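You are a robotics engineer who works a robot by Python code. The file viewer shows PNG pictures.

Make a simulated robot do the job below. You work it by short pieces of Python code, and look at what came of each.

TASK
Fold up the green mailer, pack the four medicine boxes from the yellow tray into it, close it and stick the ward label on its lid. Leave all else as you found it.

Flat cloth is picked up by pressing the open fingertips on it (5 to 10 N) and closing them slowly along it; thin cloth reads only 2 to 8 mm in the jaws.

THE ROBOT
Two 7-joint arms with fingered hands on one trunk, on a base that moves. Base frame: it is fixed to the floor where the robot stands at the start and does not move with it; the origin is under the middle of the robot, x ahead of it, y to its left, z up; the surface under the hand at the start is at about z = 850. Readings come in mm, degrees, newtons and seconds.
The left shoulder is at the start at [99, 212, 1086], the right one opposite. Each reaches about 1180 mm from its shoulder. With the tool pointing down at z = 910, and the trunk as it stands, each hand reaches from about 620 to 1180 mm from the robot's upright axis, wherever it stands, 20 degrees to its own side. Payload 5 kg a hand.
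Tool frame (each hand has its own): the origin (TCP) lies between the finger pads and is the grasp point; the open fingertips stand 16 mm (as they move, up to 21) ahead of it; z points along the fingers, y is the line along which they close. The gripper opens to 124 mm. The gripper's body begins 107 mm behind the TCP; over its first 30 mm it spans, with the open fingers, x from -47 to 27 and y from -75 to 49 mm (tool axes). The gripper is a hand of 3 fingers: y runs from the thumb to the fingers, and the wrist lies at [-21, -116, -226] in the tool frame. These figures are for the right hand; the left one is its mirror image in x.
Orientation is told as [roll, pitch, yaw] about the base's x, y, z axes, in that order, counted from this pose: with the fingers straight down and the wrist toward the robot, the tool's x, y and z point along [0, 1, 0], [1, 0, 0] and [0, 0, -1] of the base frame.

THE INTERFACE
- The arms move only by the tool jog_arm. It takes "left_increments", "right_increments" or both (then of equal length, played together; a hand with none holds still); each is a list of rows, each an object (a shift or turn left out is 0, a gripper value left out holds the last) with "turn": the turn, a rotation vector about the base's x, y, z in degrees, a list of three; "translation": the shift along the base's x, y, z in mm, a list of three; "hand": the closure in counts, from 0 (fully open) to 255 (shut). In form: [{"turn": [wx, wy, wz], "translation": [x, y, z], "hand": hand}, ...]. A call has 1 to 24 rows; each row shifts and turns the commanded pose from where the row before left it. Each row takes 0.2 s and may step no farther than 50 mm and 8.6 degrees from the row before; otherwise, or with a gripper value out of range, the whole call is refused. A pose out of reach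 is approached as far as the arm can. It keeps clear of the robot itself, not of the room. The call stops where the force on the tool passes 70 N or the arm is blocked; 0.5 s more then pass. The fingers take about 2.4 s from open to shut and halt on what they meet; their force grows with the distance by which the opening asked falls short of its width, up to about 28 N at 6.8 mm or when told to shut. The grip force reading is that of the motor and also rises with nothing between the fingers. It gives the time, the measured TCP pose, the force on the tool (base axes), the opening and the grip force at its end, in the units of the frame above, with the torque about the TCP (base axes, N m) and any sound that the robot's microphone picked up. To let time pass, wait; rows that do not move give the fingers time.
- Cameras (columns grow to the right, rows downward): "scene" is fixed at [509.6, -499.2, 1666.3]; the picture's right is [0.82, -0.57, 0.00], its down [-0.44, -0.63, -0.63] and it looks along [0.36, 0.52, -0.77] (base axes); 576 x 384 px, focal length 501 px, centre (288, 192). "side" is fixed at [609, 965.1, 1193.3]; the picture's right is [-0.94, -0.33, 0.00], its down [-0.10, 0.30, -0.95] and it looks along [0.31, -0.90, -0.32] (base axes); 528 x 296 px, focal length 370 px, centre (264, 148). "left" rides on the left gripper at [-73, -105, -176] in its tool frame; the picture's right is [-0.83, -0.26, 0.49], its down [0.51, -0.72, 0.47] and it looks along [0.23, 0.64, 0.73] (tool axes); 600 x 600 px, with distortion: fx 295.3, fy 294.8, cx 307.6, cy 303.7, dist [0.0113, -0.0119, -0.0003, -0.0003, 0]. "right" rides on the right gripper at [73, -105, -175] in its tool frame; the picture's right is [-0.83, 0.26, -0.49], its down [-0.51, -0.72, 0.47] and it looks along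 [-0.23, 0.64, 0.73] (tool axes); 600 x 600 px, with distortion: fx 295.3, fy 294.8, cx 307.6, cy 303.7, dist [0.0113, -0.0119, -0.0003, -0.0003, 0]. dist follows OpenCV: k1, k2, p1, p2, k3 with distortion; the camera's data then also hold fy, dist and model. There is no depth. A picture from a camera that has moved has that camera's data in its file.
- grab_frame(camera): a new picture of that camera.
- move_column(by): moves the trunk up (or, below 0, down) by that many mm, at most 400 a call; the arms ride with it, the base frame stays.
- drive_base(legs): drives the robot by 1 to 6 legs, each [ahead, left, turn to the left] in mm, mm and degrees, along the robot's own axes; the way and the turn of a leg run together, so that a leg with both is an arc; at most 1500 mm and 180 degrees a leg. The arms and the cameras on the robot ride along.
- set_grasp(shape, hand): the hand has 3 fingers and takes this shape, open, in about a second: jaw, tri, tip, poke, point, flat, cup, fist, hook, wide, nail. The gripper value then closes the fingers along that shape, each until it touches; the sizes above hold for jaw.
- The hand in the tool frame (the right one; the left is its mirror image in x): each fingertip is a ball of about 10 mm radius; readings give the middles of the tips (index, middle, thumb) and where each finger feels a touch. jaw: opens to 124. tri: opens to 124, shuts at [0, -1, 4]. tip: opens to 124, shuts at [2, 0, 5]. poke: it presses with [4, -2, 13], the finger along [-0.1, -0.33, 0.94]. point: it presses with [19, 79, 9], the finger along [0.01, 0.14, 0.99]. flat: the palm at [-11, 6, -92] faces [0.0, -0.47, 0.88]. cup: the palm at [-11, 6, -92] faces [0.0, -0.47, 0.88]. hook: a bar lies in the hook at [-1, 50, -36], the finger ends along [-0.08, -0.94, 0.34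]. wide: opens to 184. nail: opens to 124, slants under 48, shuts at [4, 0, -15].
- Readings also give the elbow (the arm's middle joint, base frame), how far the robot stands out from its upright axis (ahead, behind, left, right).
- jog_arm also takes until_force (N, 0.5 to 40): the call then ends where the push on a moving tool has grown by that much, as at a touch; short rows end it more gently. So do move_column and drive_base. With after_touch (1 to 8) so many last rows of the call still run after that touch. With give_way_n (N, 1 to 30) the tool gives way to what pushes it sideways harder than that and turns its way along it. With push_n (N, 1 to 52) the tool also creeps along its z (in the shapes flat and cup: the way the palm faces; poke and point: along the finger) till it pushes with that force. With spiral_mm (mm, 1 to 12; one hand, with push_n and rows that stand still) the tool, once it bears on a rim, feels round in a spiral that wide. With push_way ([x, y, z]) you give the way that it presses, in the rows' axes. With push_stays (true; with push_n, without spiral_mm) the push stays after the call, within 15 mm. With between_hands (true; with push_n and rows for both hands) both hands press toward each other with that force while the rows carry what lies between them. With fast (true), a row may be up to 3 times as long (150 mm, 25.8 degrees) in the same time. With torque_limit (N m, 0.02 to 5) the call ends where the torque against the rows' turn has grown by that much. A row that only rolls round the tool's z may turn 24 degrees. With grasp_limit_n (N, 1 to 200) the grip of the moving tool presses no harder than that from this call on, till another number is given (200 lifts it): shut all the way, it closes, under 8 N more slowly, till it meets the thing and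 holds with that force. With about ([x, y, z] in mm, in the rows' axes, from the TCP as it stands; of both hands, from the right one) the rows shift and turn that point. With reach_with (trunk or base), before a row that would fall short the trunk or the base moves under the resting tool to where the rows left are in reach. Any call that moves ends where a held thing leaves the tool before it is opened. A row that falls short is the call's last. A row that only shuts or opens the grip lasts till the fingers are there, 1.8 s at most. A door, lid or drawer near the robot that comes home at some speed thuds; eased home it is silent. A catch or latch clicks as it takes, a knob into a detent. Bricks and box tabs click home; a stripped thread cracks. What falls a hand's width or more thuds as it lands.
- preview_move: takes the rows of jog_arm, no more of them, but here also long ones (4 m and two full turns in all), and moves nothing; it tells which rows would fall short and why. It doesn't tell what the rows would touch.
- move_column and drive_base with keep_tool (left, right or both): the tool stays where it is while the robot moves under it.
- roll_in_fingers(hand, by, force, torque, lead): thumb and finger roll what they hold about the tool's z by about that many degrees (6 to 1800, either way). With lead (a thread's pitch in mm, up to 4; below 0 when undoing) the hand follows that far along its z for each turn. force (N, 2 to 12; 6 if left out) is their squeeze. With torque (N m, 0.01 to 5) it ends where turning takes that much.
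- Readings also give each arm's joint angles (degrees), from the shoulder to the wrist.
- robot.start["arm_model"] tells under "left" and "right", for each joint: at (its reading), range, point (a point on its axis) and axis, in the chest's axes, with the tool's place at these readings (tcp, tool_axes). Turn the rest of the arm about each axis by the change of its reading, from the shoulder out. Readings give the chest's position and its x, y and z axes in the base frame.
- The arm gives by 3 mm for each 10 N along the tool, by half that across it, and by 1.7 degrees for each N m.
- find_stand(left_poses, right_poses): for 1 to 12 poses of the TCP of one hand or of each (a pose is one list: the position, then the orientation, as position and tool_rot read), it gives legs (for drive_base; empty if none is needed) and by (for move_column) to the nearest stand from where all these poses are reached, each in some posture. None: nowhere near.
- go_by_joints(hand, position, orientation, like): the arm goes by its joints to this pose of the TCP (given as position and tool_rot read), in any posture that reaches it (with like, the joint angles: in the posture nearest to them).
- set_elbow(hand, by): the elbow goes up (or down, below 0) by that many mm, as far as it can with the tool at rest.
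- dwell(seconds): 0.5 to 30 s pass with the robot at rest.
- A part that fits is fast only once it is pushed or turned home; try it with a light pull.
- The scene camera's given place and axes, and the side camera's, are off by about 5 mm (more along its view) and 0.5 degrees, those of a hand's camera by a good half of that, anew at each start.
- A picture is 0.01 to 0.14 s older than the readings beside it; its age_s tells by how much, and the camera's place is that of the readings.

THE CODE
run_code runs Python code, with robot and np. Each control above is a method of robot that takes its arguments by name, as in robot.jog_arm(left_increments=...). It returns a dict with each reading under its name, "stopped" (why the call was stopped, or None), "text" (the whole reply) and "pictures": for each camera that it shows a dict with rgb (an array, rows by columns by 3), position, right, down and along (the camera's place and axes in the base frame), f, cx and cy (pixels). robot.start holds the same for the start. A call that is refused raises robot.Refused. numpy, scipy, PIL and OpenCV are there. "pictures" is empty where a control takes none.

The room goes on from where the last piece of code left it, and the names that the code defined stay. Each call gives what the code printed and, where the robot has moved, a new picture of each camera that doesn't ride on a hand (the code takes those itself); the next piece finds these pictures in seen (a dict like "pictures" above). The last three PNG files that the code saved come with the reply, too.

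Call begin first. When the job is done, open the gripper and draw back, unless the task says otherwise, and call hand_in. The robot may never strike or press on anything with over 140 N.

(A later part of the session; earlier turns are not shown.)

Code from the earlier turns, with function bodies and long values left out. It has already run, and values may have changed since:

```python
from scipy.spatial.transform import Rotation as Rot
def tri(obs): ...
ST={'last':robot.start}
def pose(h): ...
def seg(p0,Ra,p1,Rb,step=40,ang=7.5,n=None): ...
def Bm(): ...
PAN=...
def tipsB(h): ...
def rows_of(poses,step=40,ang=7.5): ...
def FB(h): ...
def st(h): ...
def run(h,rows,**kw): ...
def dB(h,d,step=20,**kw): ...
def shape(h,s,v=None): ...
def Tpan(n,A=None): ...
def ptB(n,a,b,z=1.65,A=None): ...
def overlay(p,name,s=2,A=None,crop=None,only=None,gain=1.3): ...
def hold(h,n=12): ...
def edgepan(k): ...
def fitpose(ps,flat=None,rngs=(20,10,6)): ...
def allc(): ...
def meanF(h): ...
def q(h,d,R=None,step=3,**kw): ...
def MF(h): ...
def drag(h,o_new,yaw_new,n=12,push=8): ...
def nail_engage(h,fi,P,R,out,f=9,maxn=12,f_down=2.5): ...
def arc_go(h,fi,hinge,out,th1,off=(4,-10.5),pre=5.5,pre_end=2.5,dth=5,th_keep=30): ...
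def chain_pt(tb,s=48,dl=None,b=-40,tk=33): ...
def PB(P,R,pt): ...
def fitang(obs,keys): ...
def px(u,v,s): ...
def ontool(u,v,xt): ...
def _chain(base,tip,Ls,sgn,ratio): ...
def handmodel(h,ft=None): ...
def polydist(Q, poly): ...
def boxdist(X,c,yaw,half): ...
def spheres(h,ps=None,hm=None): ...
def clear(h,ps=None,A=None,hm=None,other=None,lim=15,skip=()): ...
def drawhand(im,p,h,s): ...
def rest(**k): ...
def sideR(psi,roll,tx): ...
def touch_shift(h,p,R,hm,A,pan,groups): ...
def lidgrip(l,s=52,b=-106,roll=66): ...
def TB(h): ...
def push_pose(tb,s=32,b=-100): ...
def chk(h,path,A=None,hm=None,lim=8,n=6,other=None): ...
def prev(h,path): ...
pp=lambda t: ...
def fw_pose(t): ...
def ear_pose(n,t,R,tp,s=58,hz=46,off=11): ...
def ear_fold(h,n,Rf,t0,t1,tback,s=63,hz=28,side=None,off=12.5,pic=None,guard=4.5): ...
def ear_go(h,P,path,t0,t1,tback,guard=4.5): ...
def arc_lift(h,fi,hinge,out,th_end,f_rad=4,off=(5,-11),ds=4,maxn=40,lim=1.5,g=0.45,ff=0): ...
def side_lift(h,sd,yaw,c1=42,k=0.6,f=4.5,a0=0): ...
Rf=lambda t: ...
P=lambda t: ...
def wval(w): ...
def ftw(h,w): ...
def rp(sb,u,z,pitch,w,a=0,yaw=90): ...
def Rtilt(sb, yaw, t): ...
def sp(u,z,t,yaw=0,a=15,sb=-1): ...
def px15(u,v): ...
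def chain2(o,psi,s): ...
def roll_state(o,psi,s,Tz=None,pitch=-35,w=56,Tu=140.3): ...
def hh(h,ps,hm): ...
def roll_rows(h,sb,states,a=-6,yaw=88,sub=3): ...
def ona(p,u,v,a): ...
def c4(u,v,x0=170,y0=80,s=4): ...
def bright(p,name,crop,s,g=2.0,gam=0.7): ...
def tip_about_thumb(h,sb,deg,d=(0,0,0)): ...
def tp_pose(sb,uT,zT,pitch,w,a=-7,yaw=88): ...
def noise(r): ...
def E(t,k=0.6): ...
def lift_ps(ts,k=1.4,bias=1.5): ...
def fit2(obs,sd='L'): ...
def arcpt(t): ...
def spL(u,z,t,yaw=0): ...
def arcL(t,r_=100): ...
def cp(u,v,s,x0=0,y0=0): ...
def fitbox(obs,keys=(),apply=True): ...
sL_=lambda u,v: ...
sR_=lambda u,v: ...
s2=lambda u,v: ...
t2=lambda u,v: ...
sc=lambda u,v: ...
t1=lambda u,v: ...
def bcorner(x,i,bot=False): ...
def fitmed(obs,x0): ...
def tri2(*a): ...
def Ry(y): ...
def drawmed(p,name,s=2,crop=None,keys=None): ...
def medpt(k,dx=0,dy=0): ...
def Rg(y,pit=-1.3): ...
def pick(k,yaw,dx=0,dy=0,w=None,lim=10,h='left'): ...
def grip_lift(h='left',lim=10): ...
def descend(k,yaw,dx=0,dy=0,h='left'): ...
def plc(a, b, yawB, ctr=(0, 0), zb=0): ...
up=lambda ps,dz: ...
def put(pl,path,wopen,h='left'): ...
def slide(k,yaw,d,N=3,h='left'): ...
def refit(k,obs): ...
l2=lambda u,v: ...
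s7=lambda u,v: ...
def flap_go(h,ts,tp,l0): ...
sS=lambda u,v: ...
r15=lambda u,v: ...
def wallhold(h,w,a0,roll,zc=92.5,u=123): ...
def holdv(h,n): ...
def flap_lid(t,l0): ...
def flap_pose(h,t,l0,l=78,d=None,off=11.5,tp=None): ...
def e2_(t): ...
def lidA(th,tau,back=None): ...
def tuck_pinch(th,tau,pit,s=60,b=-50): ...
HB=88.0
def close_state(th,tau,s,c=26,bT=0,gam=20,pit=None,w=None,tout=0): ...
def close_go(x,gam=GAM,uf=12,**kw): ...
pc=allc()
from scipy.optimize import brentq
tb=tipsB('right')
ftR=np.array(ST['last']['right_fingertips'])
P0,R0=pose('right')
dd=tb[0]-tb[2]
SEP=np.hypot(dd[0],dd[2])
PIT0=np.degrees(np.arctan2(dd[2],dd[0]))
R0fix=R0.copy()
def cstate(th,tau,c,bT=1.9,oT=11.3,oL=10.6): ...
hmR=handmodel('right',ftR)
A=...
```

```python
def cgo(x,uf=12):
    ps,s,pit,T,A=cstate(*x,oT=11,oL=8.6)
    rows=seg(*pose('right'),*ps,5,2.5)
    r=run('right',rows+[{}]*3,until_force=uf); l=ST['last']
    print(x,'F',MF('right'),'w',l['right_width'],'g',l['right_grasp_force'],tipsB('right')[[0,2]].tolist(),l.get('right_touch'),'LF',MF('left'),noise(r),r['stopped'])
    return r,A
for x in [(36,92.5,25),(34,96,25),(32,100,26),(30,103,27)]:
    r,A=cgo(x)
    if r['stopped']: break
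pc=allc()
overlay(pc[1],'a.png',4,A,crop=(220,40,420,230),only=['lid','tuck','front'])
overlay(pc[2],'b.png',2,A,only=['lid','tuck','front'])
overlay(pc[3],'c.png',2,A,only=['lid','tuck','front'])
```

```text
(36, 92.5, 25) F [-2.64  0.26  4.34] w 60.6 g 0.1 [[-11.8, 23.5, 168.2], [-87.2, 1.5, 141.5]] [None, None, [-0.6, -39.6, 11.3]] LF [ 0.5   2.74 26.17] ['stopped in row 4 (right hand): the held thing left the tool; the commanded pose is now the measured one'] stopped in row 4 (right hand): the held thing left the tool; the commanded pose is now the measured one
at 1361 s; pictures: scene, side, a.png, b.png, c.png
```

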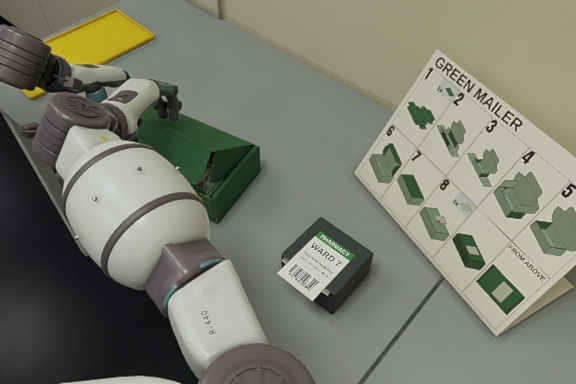

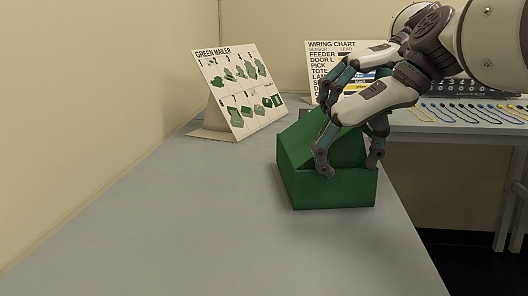

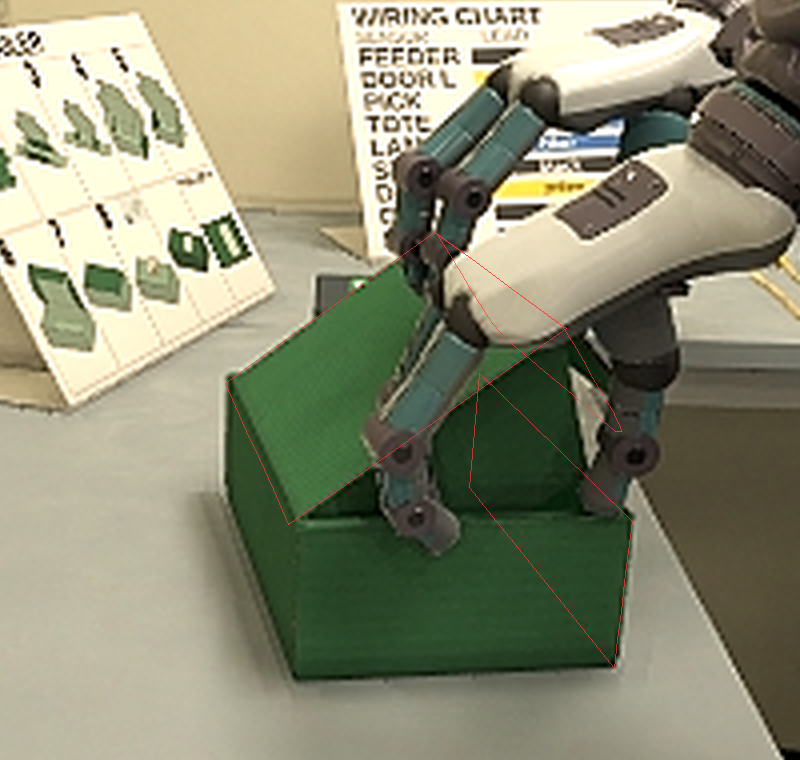

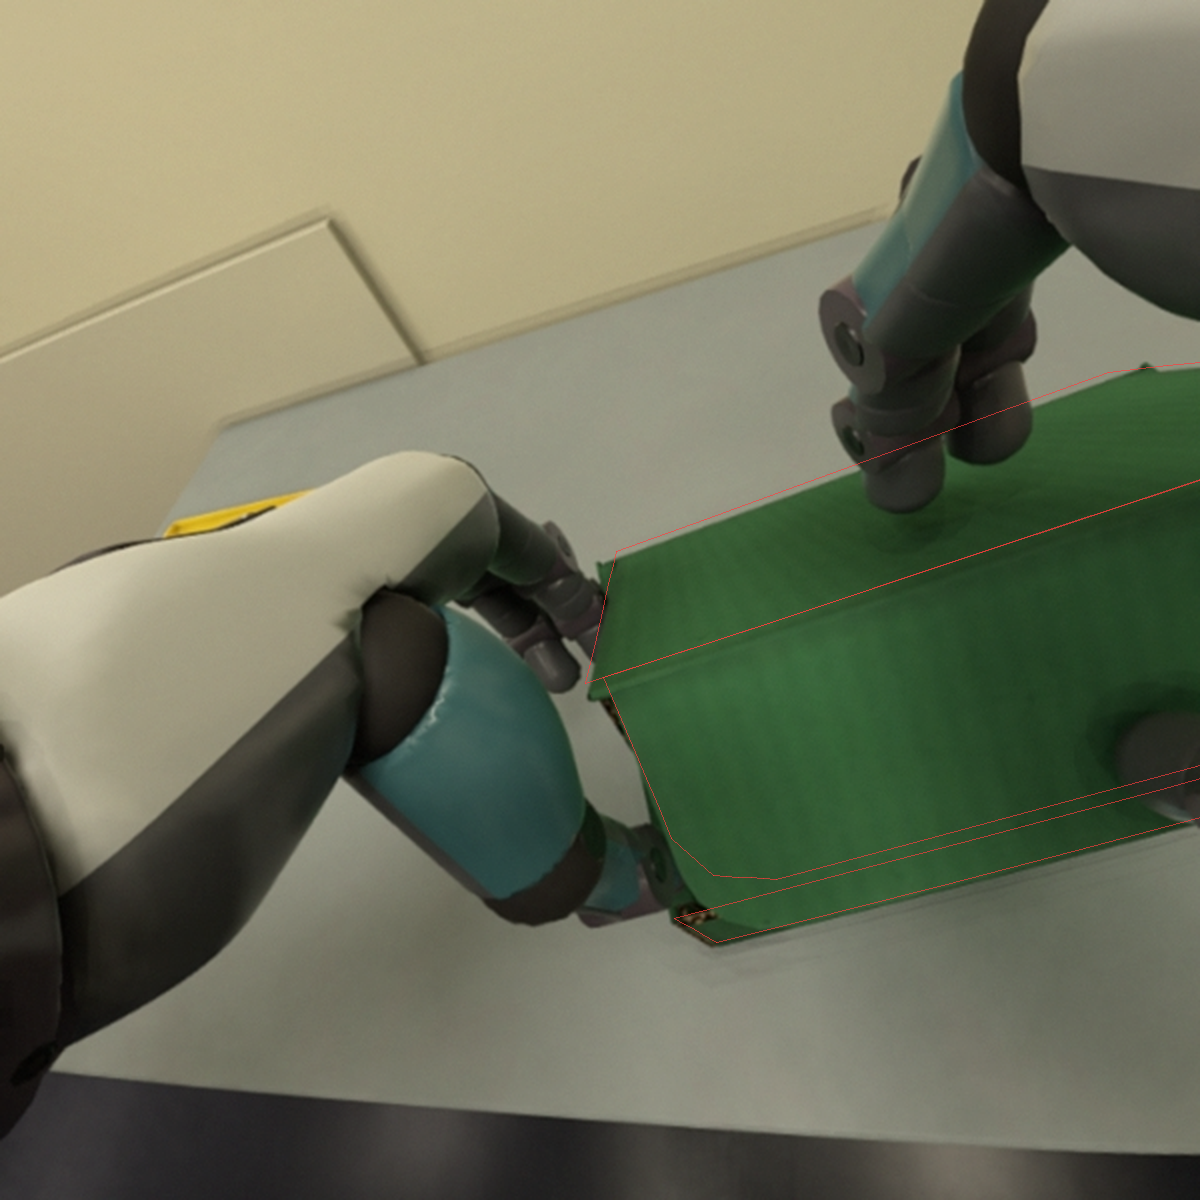

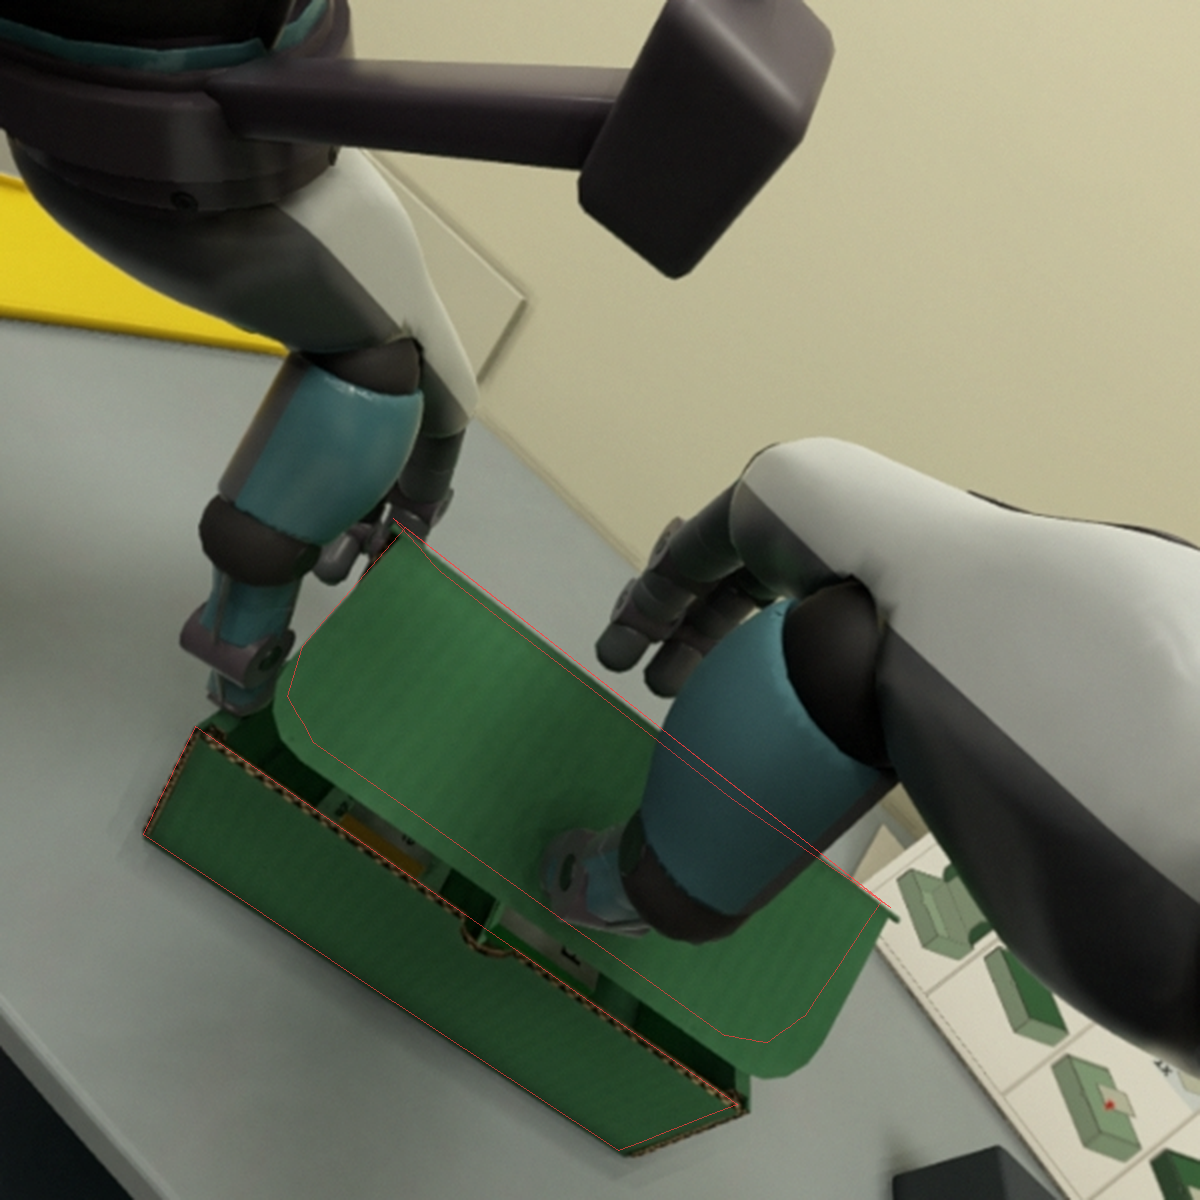

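```python
from scipy.optimize import fsolve
tb=tipsB('right'); ftR=np.array(ST['last']['right_fingertips']); hmR=handmodel('right',ftR)
for th in (33,34,35):
    f=lambda x: (ptB('tuck',314+x[1],0,-11,lidA(th,x[0],HB))-tb[2])[[0,2]]
    x=fsolve(f,[88,42]); A=lidA(th,x[0],HB); R_,t_=Tpan('lid',A); print(th,x.round(1),((tb[0]-t_)@R_).round(1),((tb[1]-t_)@R_).round(1))
A=lidA(34,88,HB)
overlay(pc[2],'b.png',2,A,only=['lid','tuck','front'])
overlay(pc[3],'c.png',2,A,only=['lid','tuck','front'])
P0,R0fix=pose('right'); dd=tb[0]-tb[2]; SEP=np.hypot(dd[0],dd[2]); PIT0=np.degrees(np.arctan2(dd[2],dd[0])); print(SEP,PIT0)
def tstate(th,tau,s,bT=1.5,oT=11,oL=15):
    A=lidA(th,tau,HB); T=ptB('tuck',314+s,bT,-oT,A)
    c=brentq(lambda c: np.linalg.norm(ptB('lid',314-c,bT,-oL,A)-T)-SEP,0,100)
    d=ptB('lid',314-c,bT,-oL,A)-T; pit=np.degrees(np.arctan2(d[2],d[0]))
    R_=Rot.from_rotvec(Bm()[:,1]*(-(pit-PIT0)),degrees=True).as_matrix()@R0fix
    return PB(T,R_,ftR[2]),c,pit,T,A
for x in [(34,88,41),(33,94,41),(32,99,41),(30,103,41),(27,105,41),(24,103,41),(22,101,41)]:
    ps,c,pit,T,A=tstate(*x); print(x,round(c,1),round(pit,1),T.round(1),ptB('tuck',386,0,1.65,A).round(1),clear('right',ps,A,hmR,lim=6),hh('right',ps,hmR))
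```

```text
33 [80.6 43.4] [284.8  23.5 -21. ] [281.4   1.5 -24.8]
34 [82.2 46. ] [285.2  23.5 -18.8] [281.9   1.5 -22.6]
35 [83.6 48.6] [285.6  23.5 -16.6] [282.3   1.5 -20.5]
79.98781157151382 19.49963513210882
(34, 88, 41) 41.9 11.6 [-81.4   1.5 141.6] [-89.4   0.  109.1] {('idx3', 'lid'): 5.0, ('th3', 'tuck'): 0.0} (30, np.str_('cam'), np.str_('cam'))
(33, 94, 41) 44.9 13.9 [-79.5   1.5 135.3] [-83.5   0.  102.1] {('idx3', 'lid'): 5.0, ('th3', 'tuck'): 1.0} (34, np.str_('cam'), np.str_('cam'))
(32, 99, 41) 47.8 15.7 [-77.7   1.5 130. ] [-78.2   0.   96.5] {('idx3', 'lid'): 5.0, ('th3', 'tuck'): 1.0} (37, np.str_('cam'), np.str_('cam'))
(30, 103, 41) 50.4 18.0 [-76.9   1.5 122.6] [-73.9   0.   89.2] {('idx3', 'lid'): 5.0, ('th3', 'tuck'): 1.0} (44, np.str_('cam'), np.str_('cam'))
(27, 105, 41) 51.8 21.1 [-77.7   1.5 113.5] [-71.7   0.   80.5] {('idx3', 'lid'): 5.0, ('th3', 'tuck'): 1.0} (47, np.str_('palm'), np.str_('cam'))
(24, 103, 41) 50.4 24.0 [-80.5   1.5 105.7] [-74.    0.   72.9] {('idx3', 'lid'): 5.0, ('th3', 'tuck'): 0.0} (48, np.str_('palm'), np.str_('cam'))
(22, 101, 41) 49.1 25.9 [-82.6   1.5 100.7] [-76.1   0.   67.9] {('idx3', 'lid'): 5.0, ('th3', 'tuck'): 0.0} (50, np.str_('palm'), np.str_('cam'))
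at 1361 s; pictures: b.png, c.png
```

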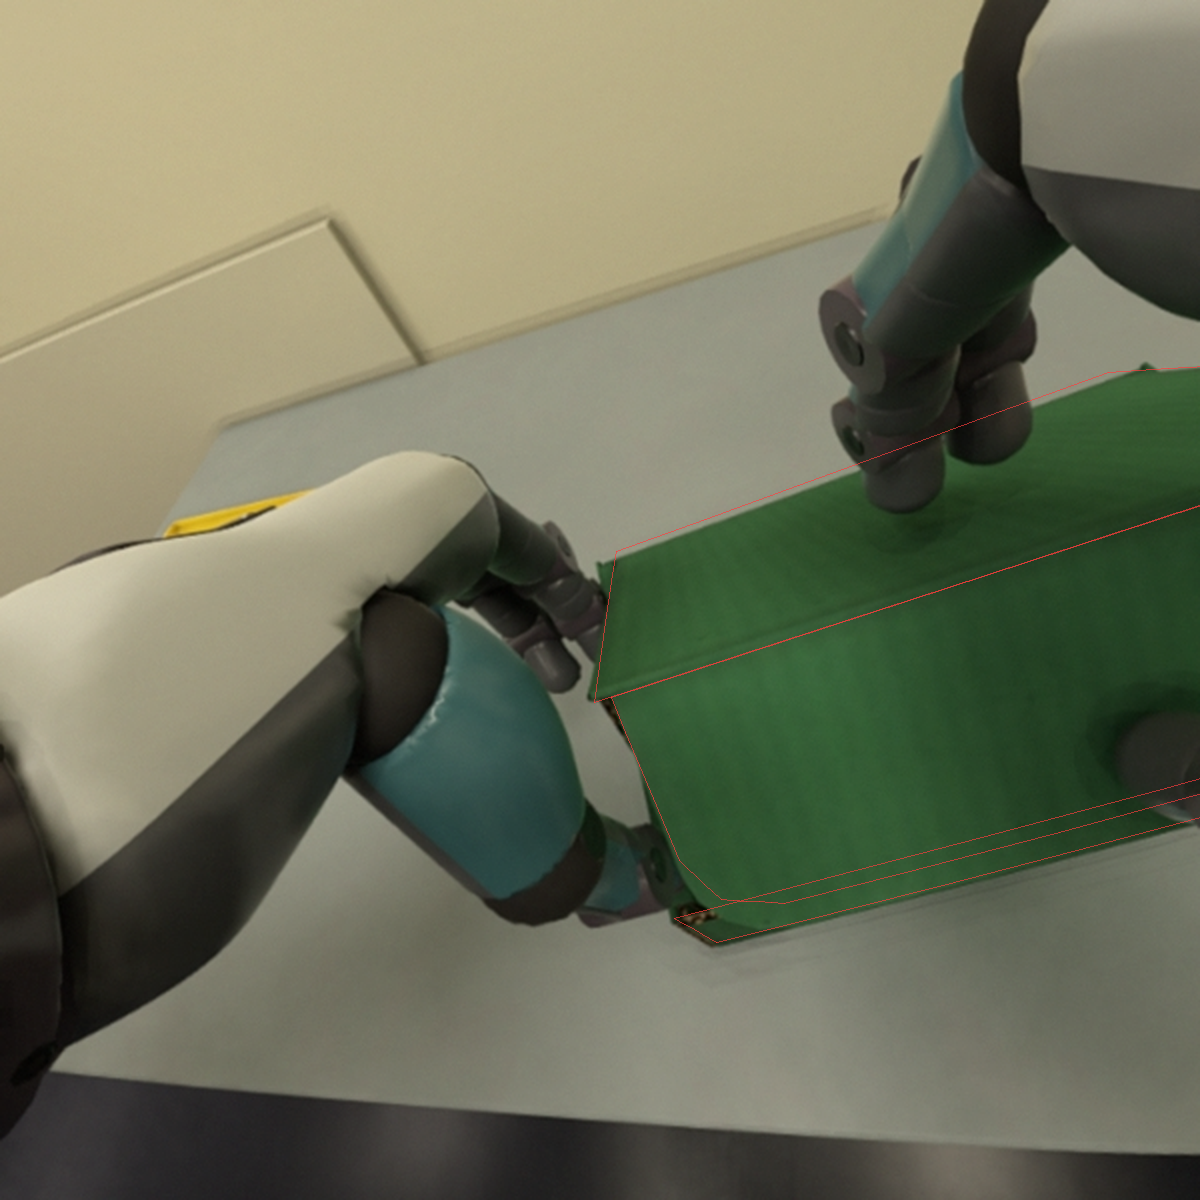

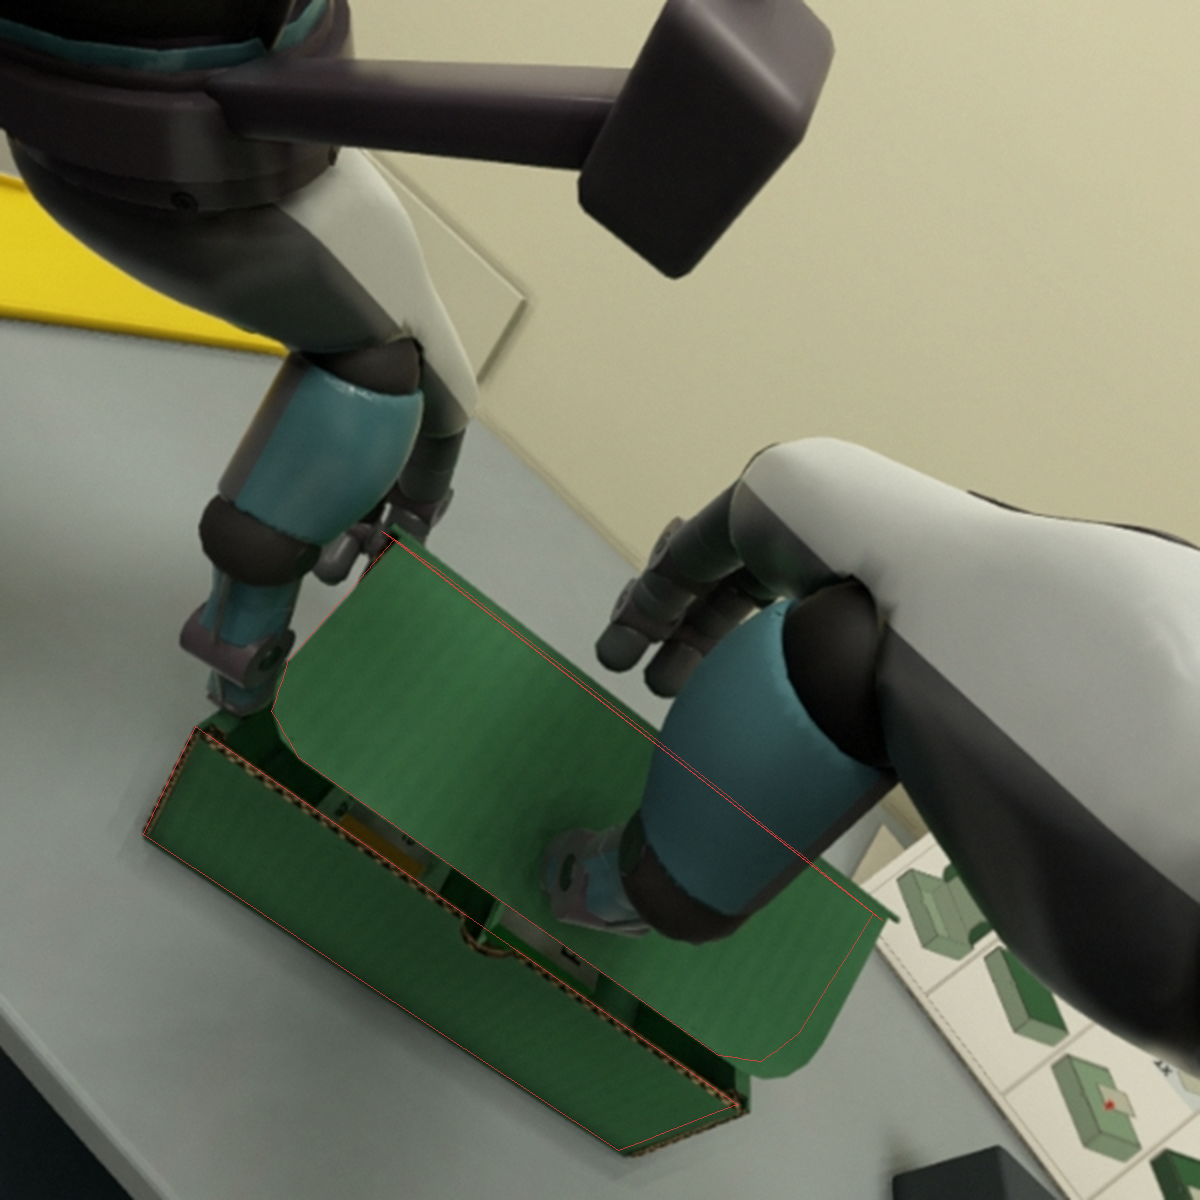

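```python
def tgo(x,uf=12,oL=16):
    ps,c,pit,T,A=tstate(*x,oL=oL)
    g=hh('right',ps,hmR)
    if g[0]<12: print('too near',g); return dict(stopped='near'),A
    rows=seg(*pose('right'),*ps,5,2.5)
    r=run('right',rows+[{}]*3,until_force=uf); l=ST['last']
    print(x,'pit',round(pit,1),'F',MF('right'),'w',l['right_width'],'g',l['right_grasp_force'],tipsB('right')[[0,2]].tolist(),l.get('right_touch'),'LF',MF('left'),noise(r),r['stopped'])
    return r,A
for x in [(34,89,46),(33,95,46),(32,100,46),(30.5,103.5,46)]:
    r,A=tgo(x)
    if r['stopped']: break
pc=allc()
overlay(pc[1],'a.png',4,A,crop=(220,40,420,230),only=['lid','tuck','front'])
overlay(pc[2],'b.png',2,A,only=['lid','tuck','front'])
overlay(pc[3],'c.png',2,A,only=['lid','tuck','front'])
```

```text
(34, 89, 46) pit 18.5 F [-2.42 -0.9   2.04] w 60.7 g 0.0 [[-7.9, 22.8, 161.9], [-82.5, -0.1, 137.5]] [None, None, [-2.5, -37.0, 10.2]] LF [ 0.48  1.98 26.23] [] None
(33, 95, 46) pit 20.8 F [-2.67 -1.75  2.34] w 60.7 g 0.1 [[-7.2, 24.6, 159.6], [-79.4, 2.0, 131.5]] [None, None, [-1.2, -35.9, 11.6]] LF [ 1.    2.06 26.57] [] None
(32, 100, 46) pit 22.5 F [-2.44 -0.81  1.69] w 60.7 g 0.0 [[-5.8, 22.2, 155.6], [-77.2, 1.1, 125.2]] [None, None, [-0.2, -35.2, 9.4]] LF [ 0.9   1.6  26.76] [] None
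(30.5, 103.5, 46) pit 24.3 F [-3.07 -0.37  2.02] w 60.5 g 0.1 [[-5.0, 23.1, 152.4], [-75.8, 0.7, 121.2]] [None, None, [-1.4, -33.8, 8.9]] LF [ 0.56  1.23 26.87] [] None
at 1365 s; pictures: scene, side, a.png, b.png, c.png
```

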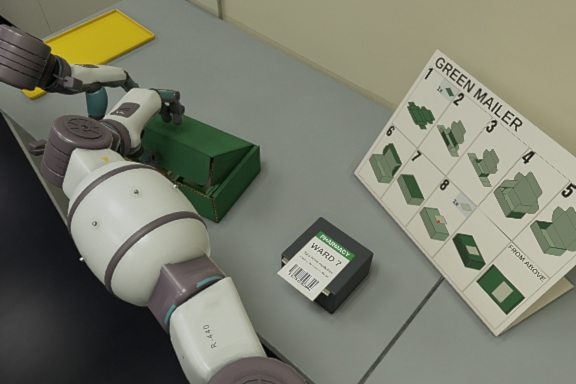

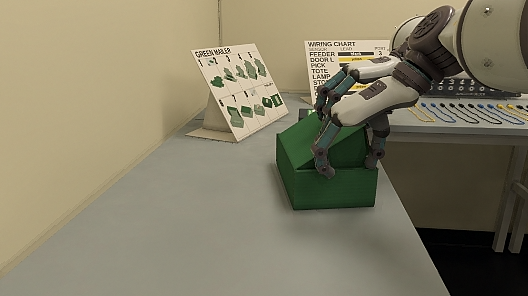

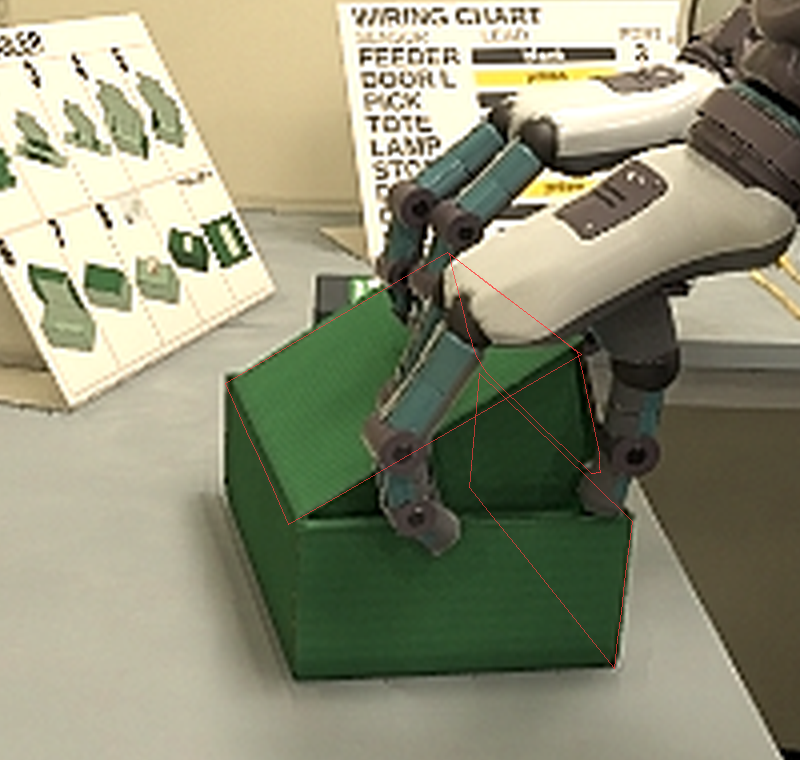

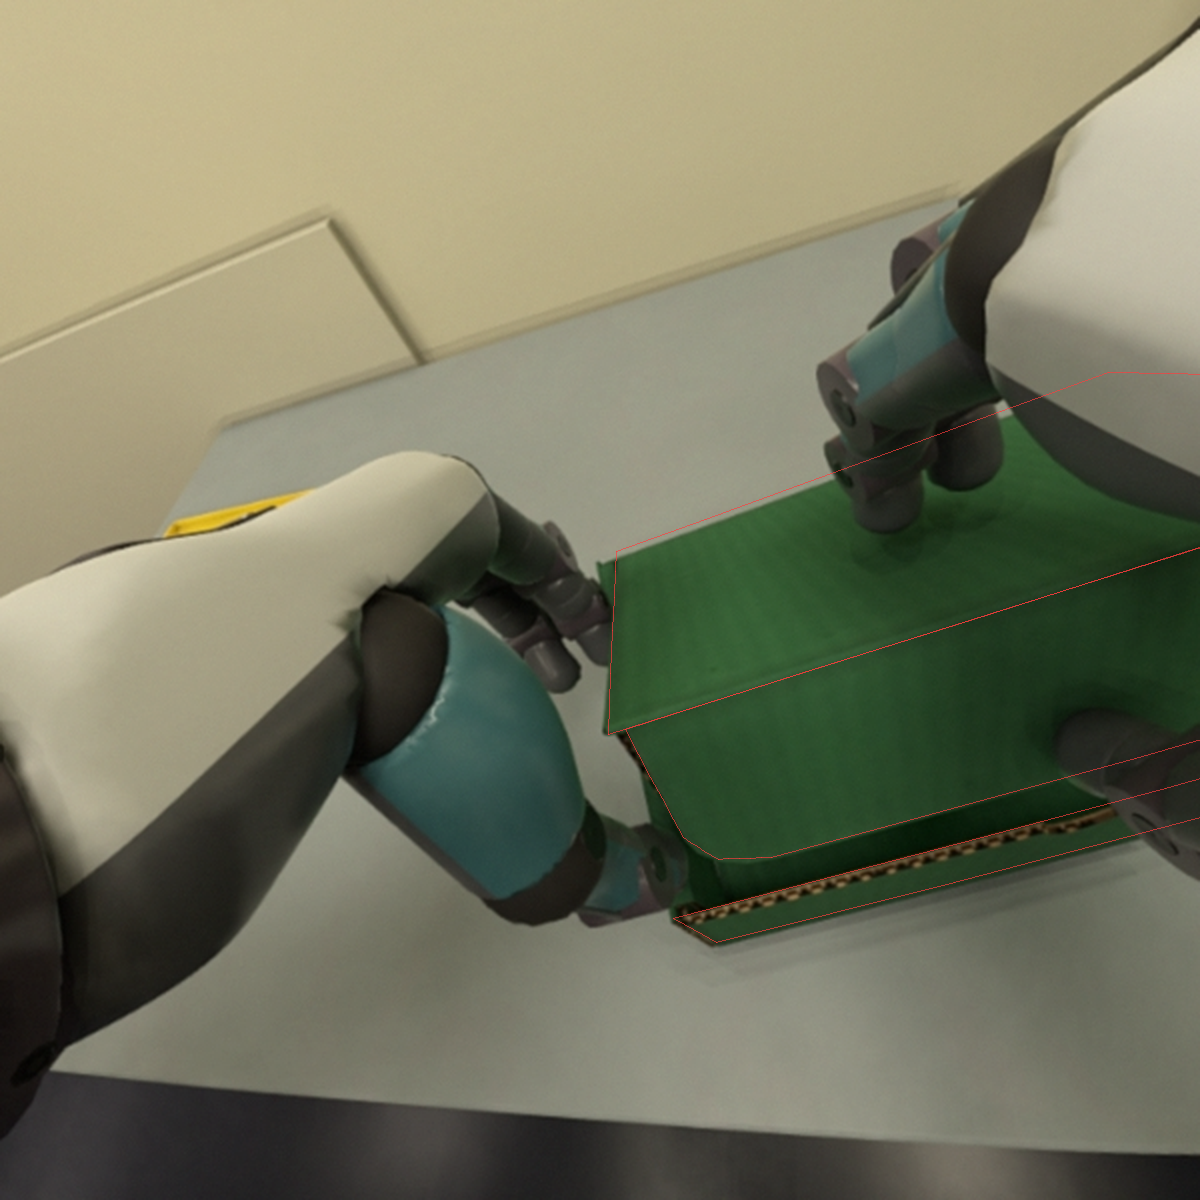

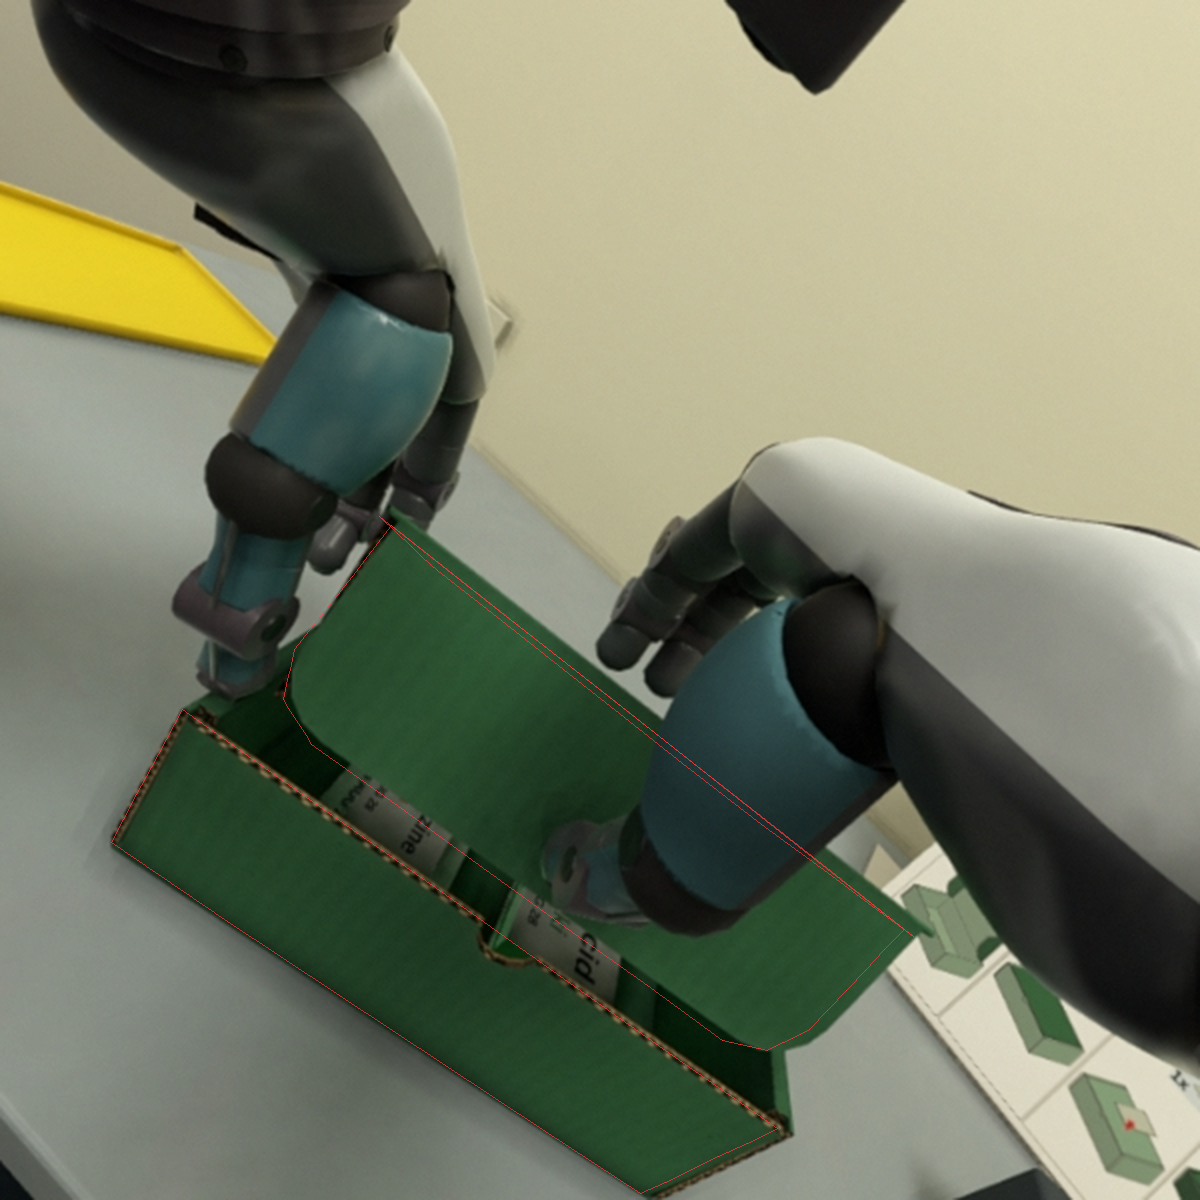

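```python
for x in [(28.5,104.5,46),(26.5,104.5,46),(24,103,46),(22,101.5,46)]:
    r,A=tgo(x)
    if r['stopped']: break
pc=allc()
overlay(pc[1],'a.png',4,A,crop=(220,40,420,230),only=['lid','tuck','front'])
overlay(pc[2],'b.png',2,A,only=[])
overlay(pc[3],'c.png',2,A,only=[])
```

```text
(28.5, 104.5, 46) pit 26.3 F [-3.23  0.28  1.55] w 61.1 g 0.1 [[-8.3, 22.9, 148.4], [-77.9, 0.5, 112.8]] [None, None, [-1.4, -34.8, 10.7]] LF [ 1.    1.15 26.11] [] None
(26.5, 104.5, 46) pit 28.3 F [-2.97 -0.15  1.68] w 61.0 g 0.1 [[-7.5, 24.2, 143.8], [-75.7, 2.6, 106.6]] [None, None, [-1.6, -33.7, 8.9]] LF [ 0.45  2.05 26.27] [] None
(24, 103, 46) pit 30.7 F [-2.21 -0.56  1.37] w 61.0 g 0.1 [[-11.4, 21.5, 144.0], [-77.2, 0.0, 103.4]] [None, None, [-0.8, -34.3, 10.0]] LF [ 0.25  1.92 26.45] [] None
(22, 101.5, 46) pit 32.7 F [-1.06 -0.65  1.46] w 61.1 g 0.0 [[-16.1, 26.2, 137.3], [-83.2, 2.6, 95.4]] [[10.2, 32.5, 8.8], None, [-1.4, -35.2, 10.5]] LF [ 0.28  2.2  26.3 ] [] None
at 1370 s; pictures: scene, side, a.png, b.png, c.png
```

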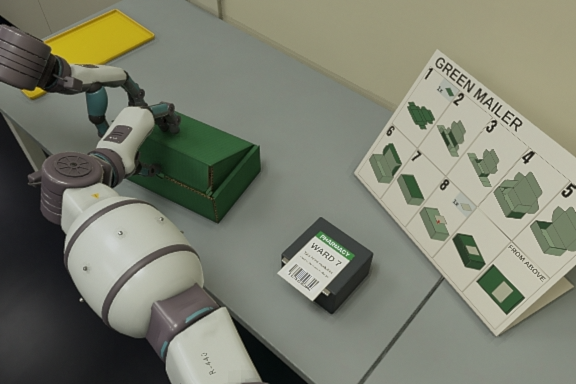

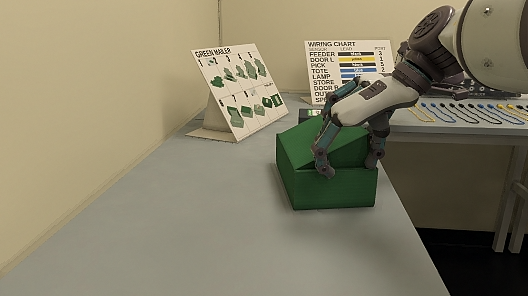

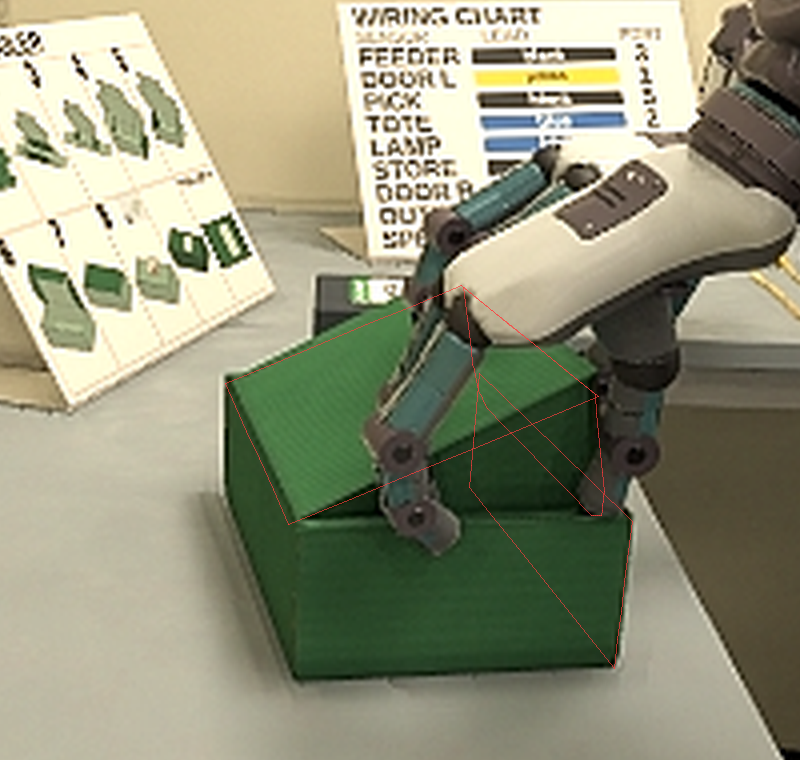

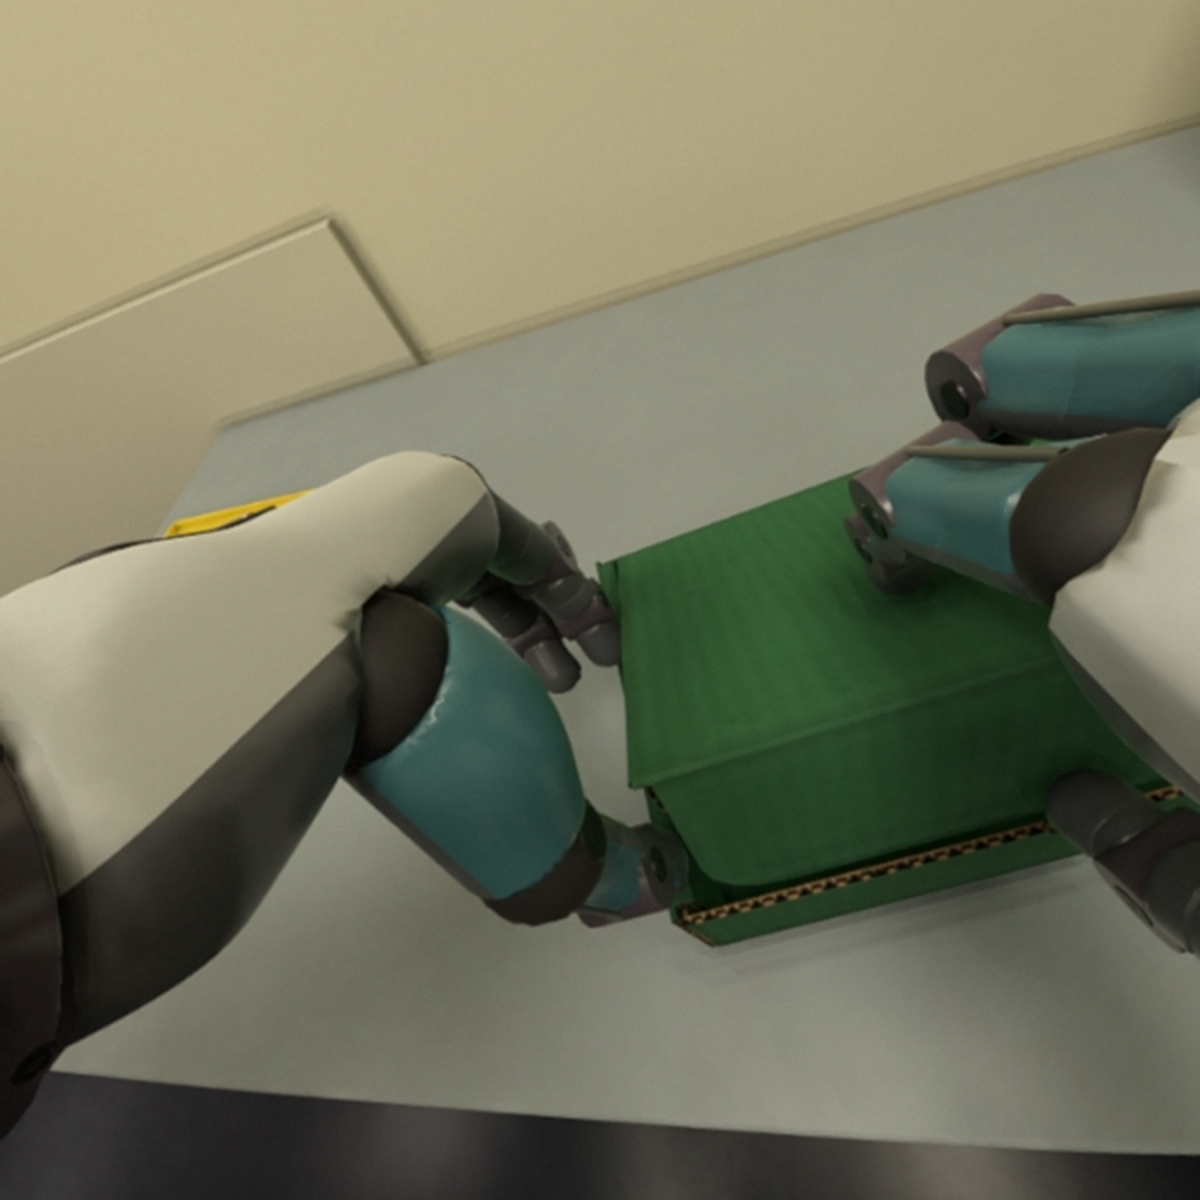

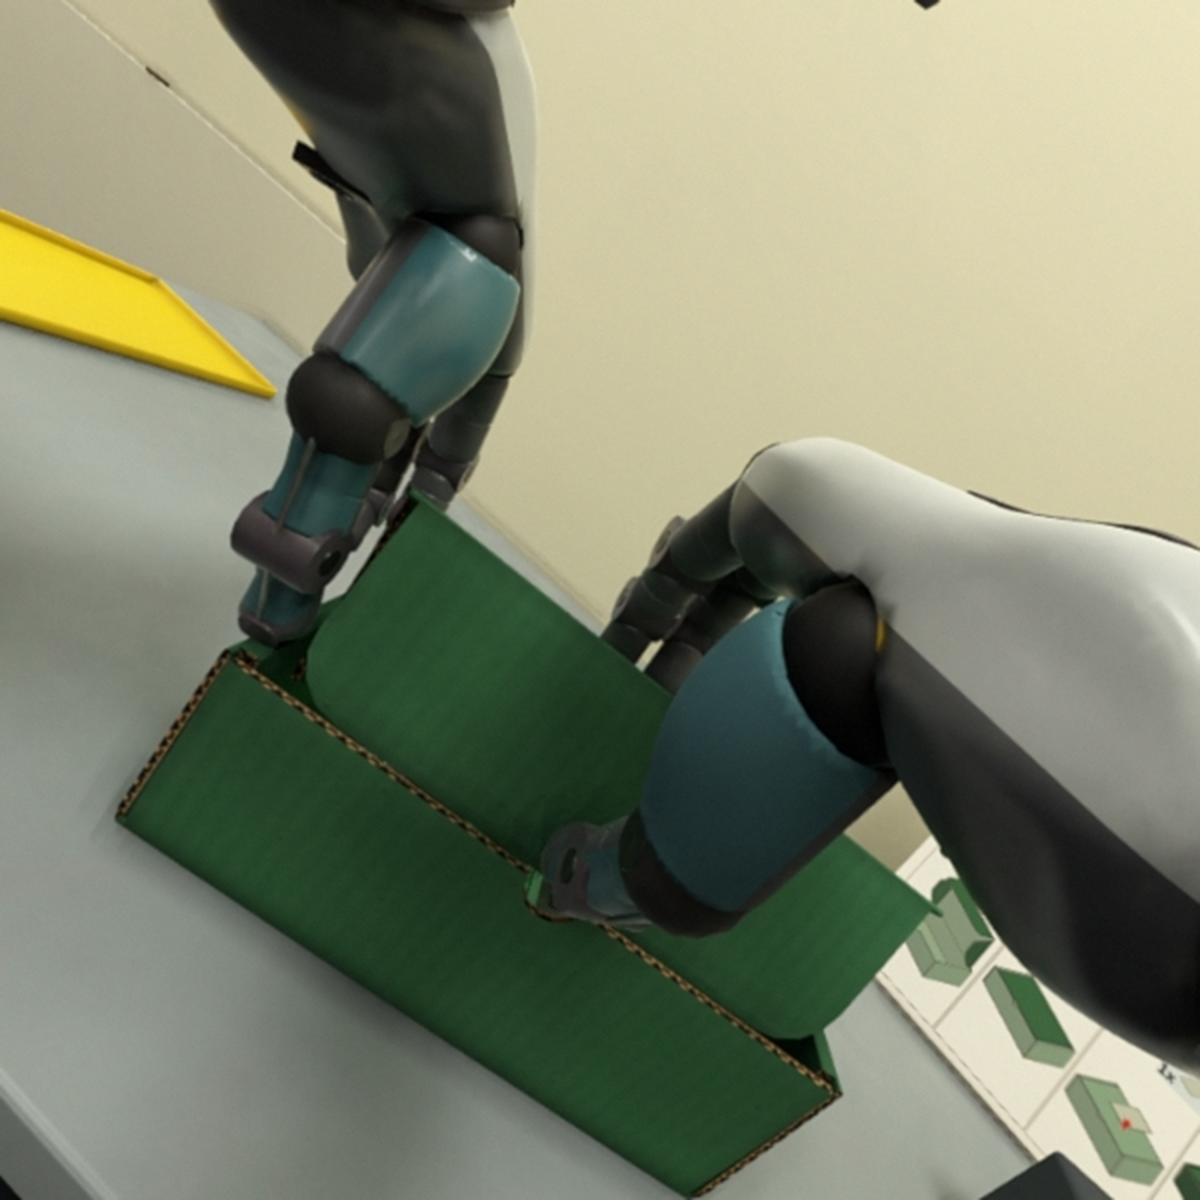

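```python
pL,pR,pS=pc[2],pc[3],pc[1]
P1=tri([(pL,(631/2-.5,786/2-.5)),(pR,(410/2-.5,492/2-.5))]) if False else None
A=lidA(25,102,HB)
overlay(pL,'b.png',4,A,crop=(260,250,560,500),only=['lid','tuck','front','fL'],gain=1.8)
overlay(pR,'c.png',3,A,crop=(90,210,500,600),only=['lid','tuck','front','fL'],gain=1.8)
overlay(pS,'a.png',6,A,crop=(265,100,400,220),only=['lid','tuck','front'],gain=1.6)
st('left');st('right'); print(ST['last']['left_torque'] if 'left_torque' in ST['last'] else ST['last'].keys())
```

```text
L tips [[22.7, 123.8, 91.2], [19.6, 148.8, 86.7], [-65.5, 123.8, 91.8]] F [-0.1  2.1 26.7] w 67.3 g 0.7  ['left_touch: [[-10.5, 45.9, 16.0], -, [-0.4, -48.8, 14.8]]', 'right_touch: [[10.2, 32.5, 8.8], -, [-1.4, -35.2, 10.5]]']
R tips [[-16.1, 26.2, 137.3], [-12.1, 2.7, 139.5], [-83.2, 2.6, 95.4]] F [-1.3 -1.1  0.9] w 61.1 g 0.0  ['left_touch: [[-10.5, 45.9, 16.0], -, [-0.4, -48.8, 14.8]]', 'right_touch: [[10.2, 32.5, 8.8], -, [-1.4, -35.2, 10.5]]']
dict_keys(['stopped', 'text', 'clock', 'left_position', 'left_tool_rot', 'left_ft_force', 'left_mean force', 'left_still pressing with', 'left_wrist_torque', 'left_width', 'left_grasp_force', 'left_shape', 'left_fingertips', 'left_touch', 'left_joint angles', 'left_elbow', 'right_position', 'right_tool_rot', 'right_ft_force', 'right_mean force', 'right_wrist_torque', 'right_width', 'right_grasp_force', 'right_shape', 'right_fingertips', 'right_touch', 'right_joint angles', 'right_elbow', "right joints allow a turn about the tool's z of", 'trunk travel left (down, up)', 'robot x, y, heading', 'stands out', 'chest position', 'chest axes', 'pictures'])
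at 1370 s; pictures: b.png, c.png, a.png
```

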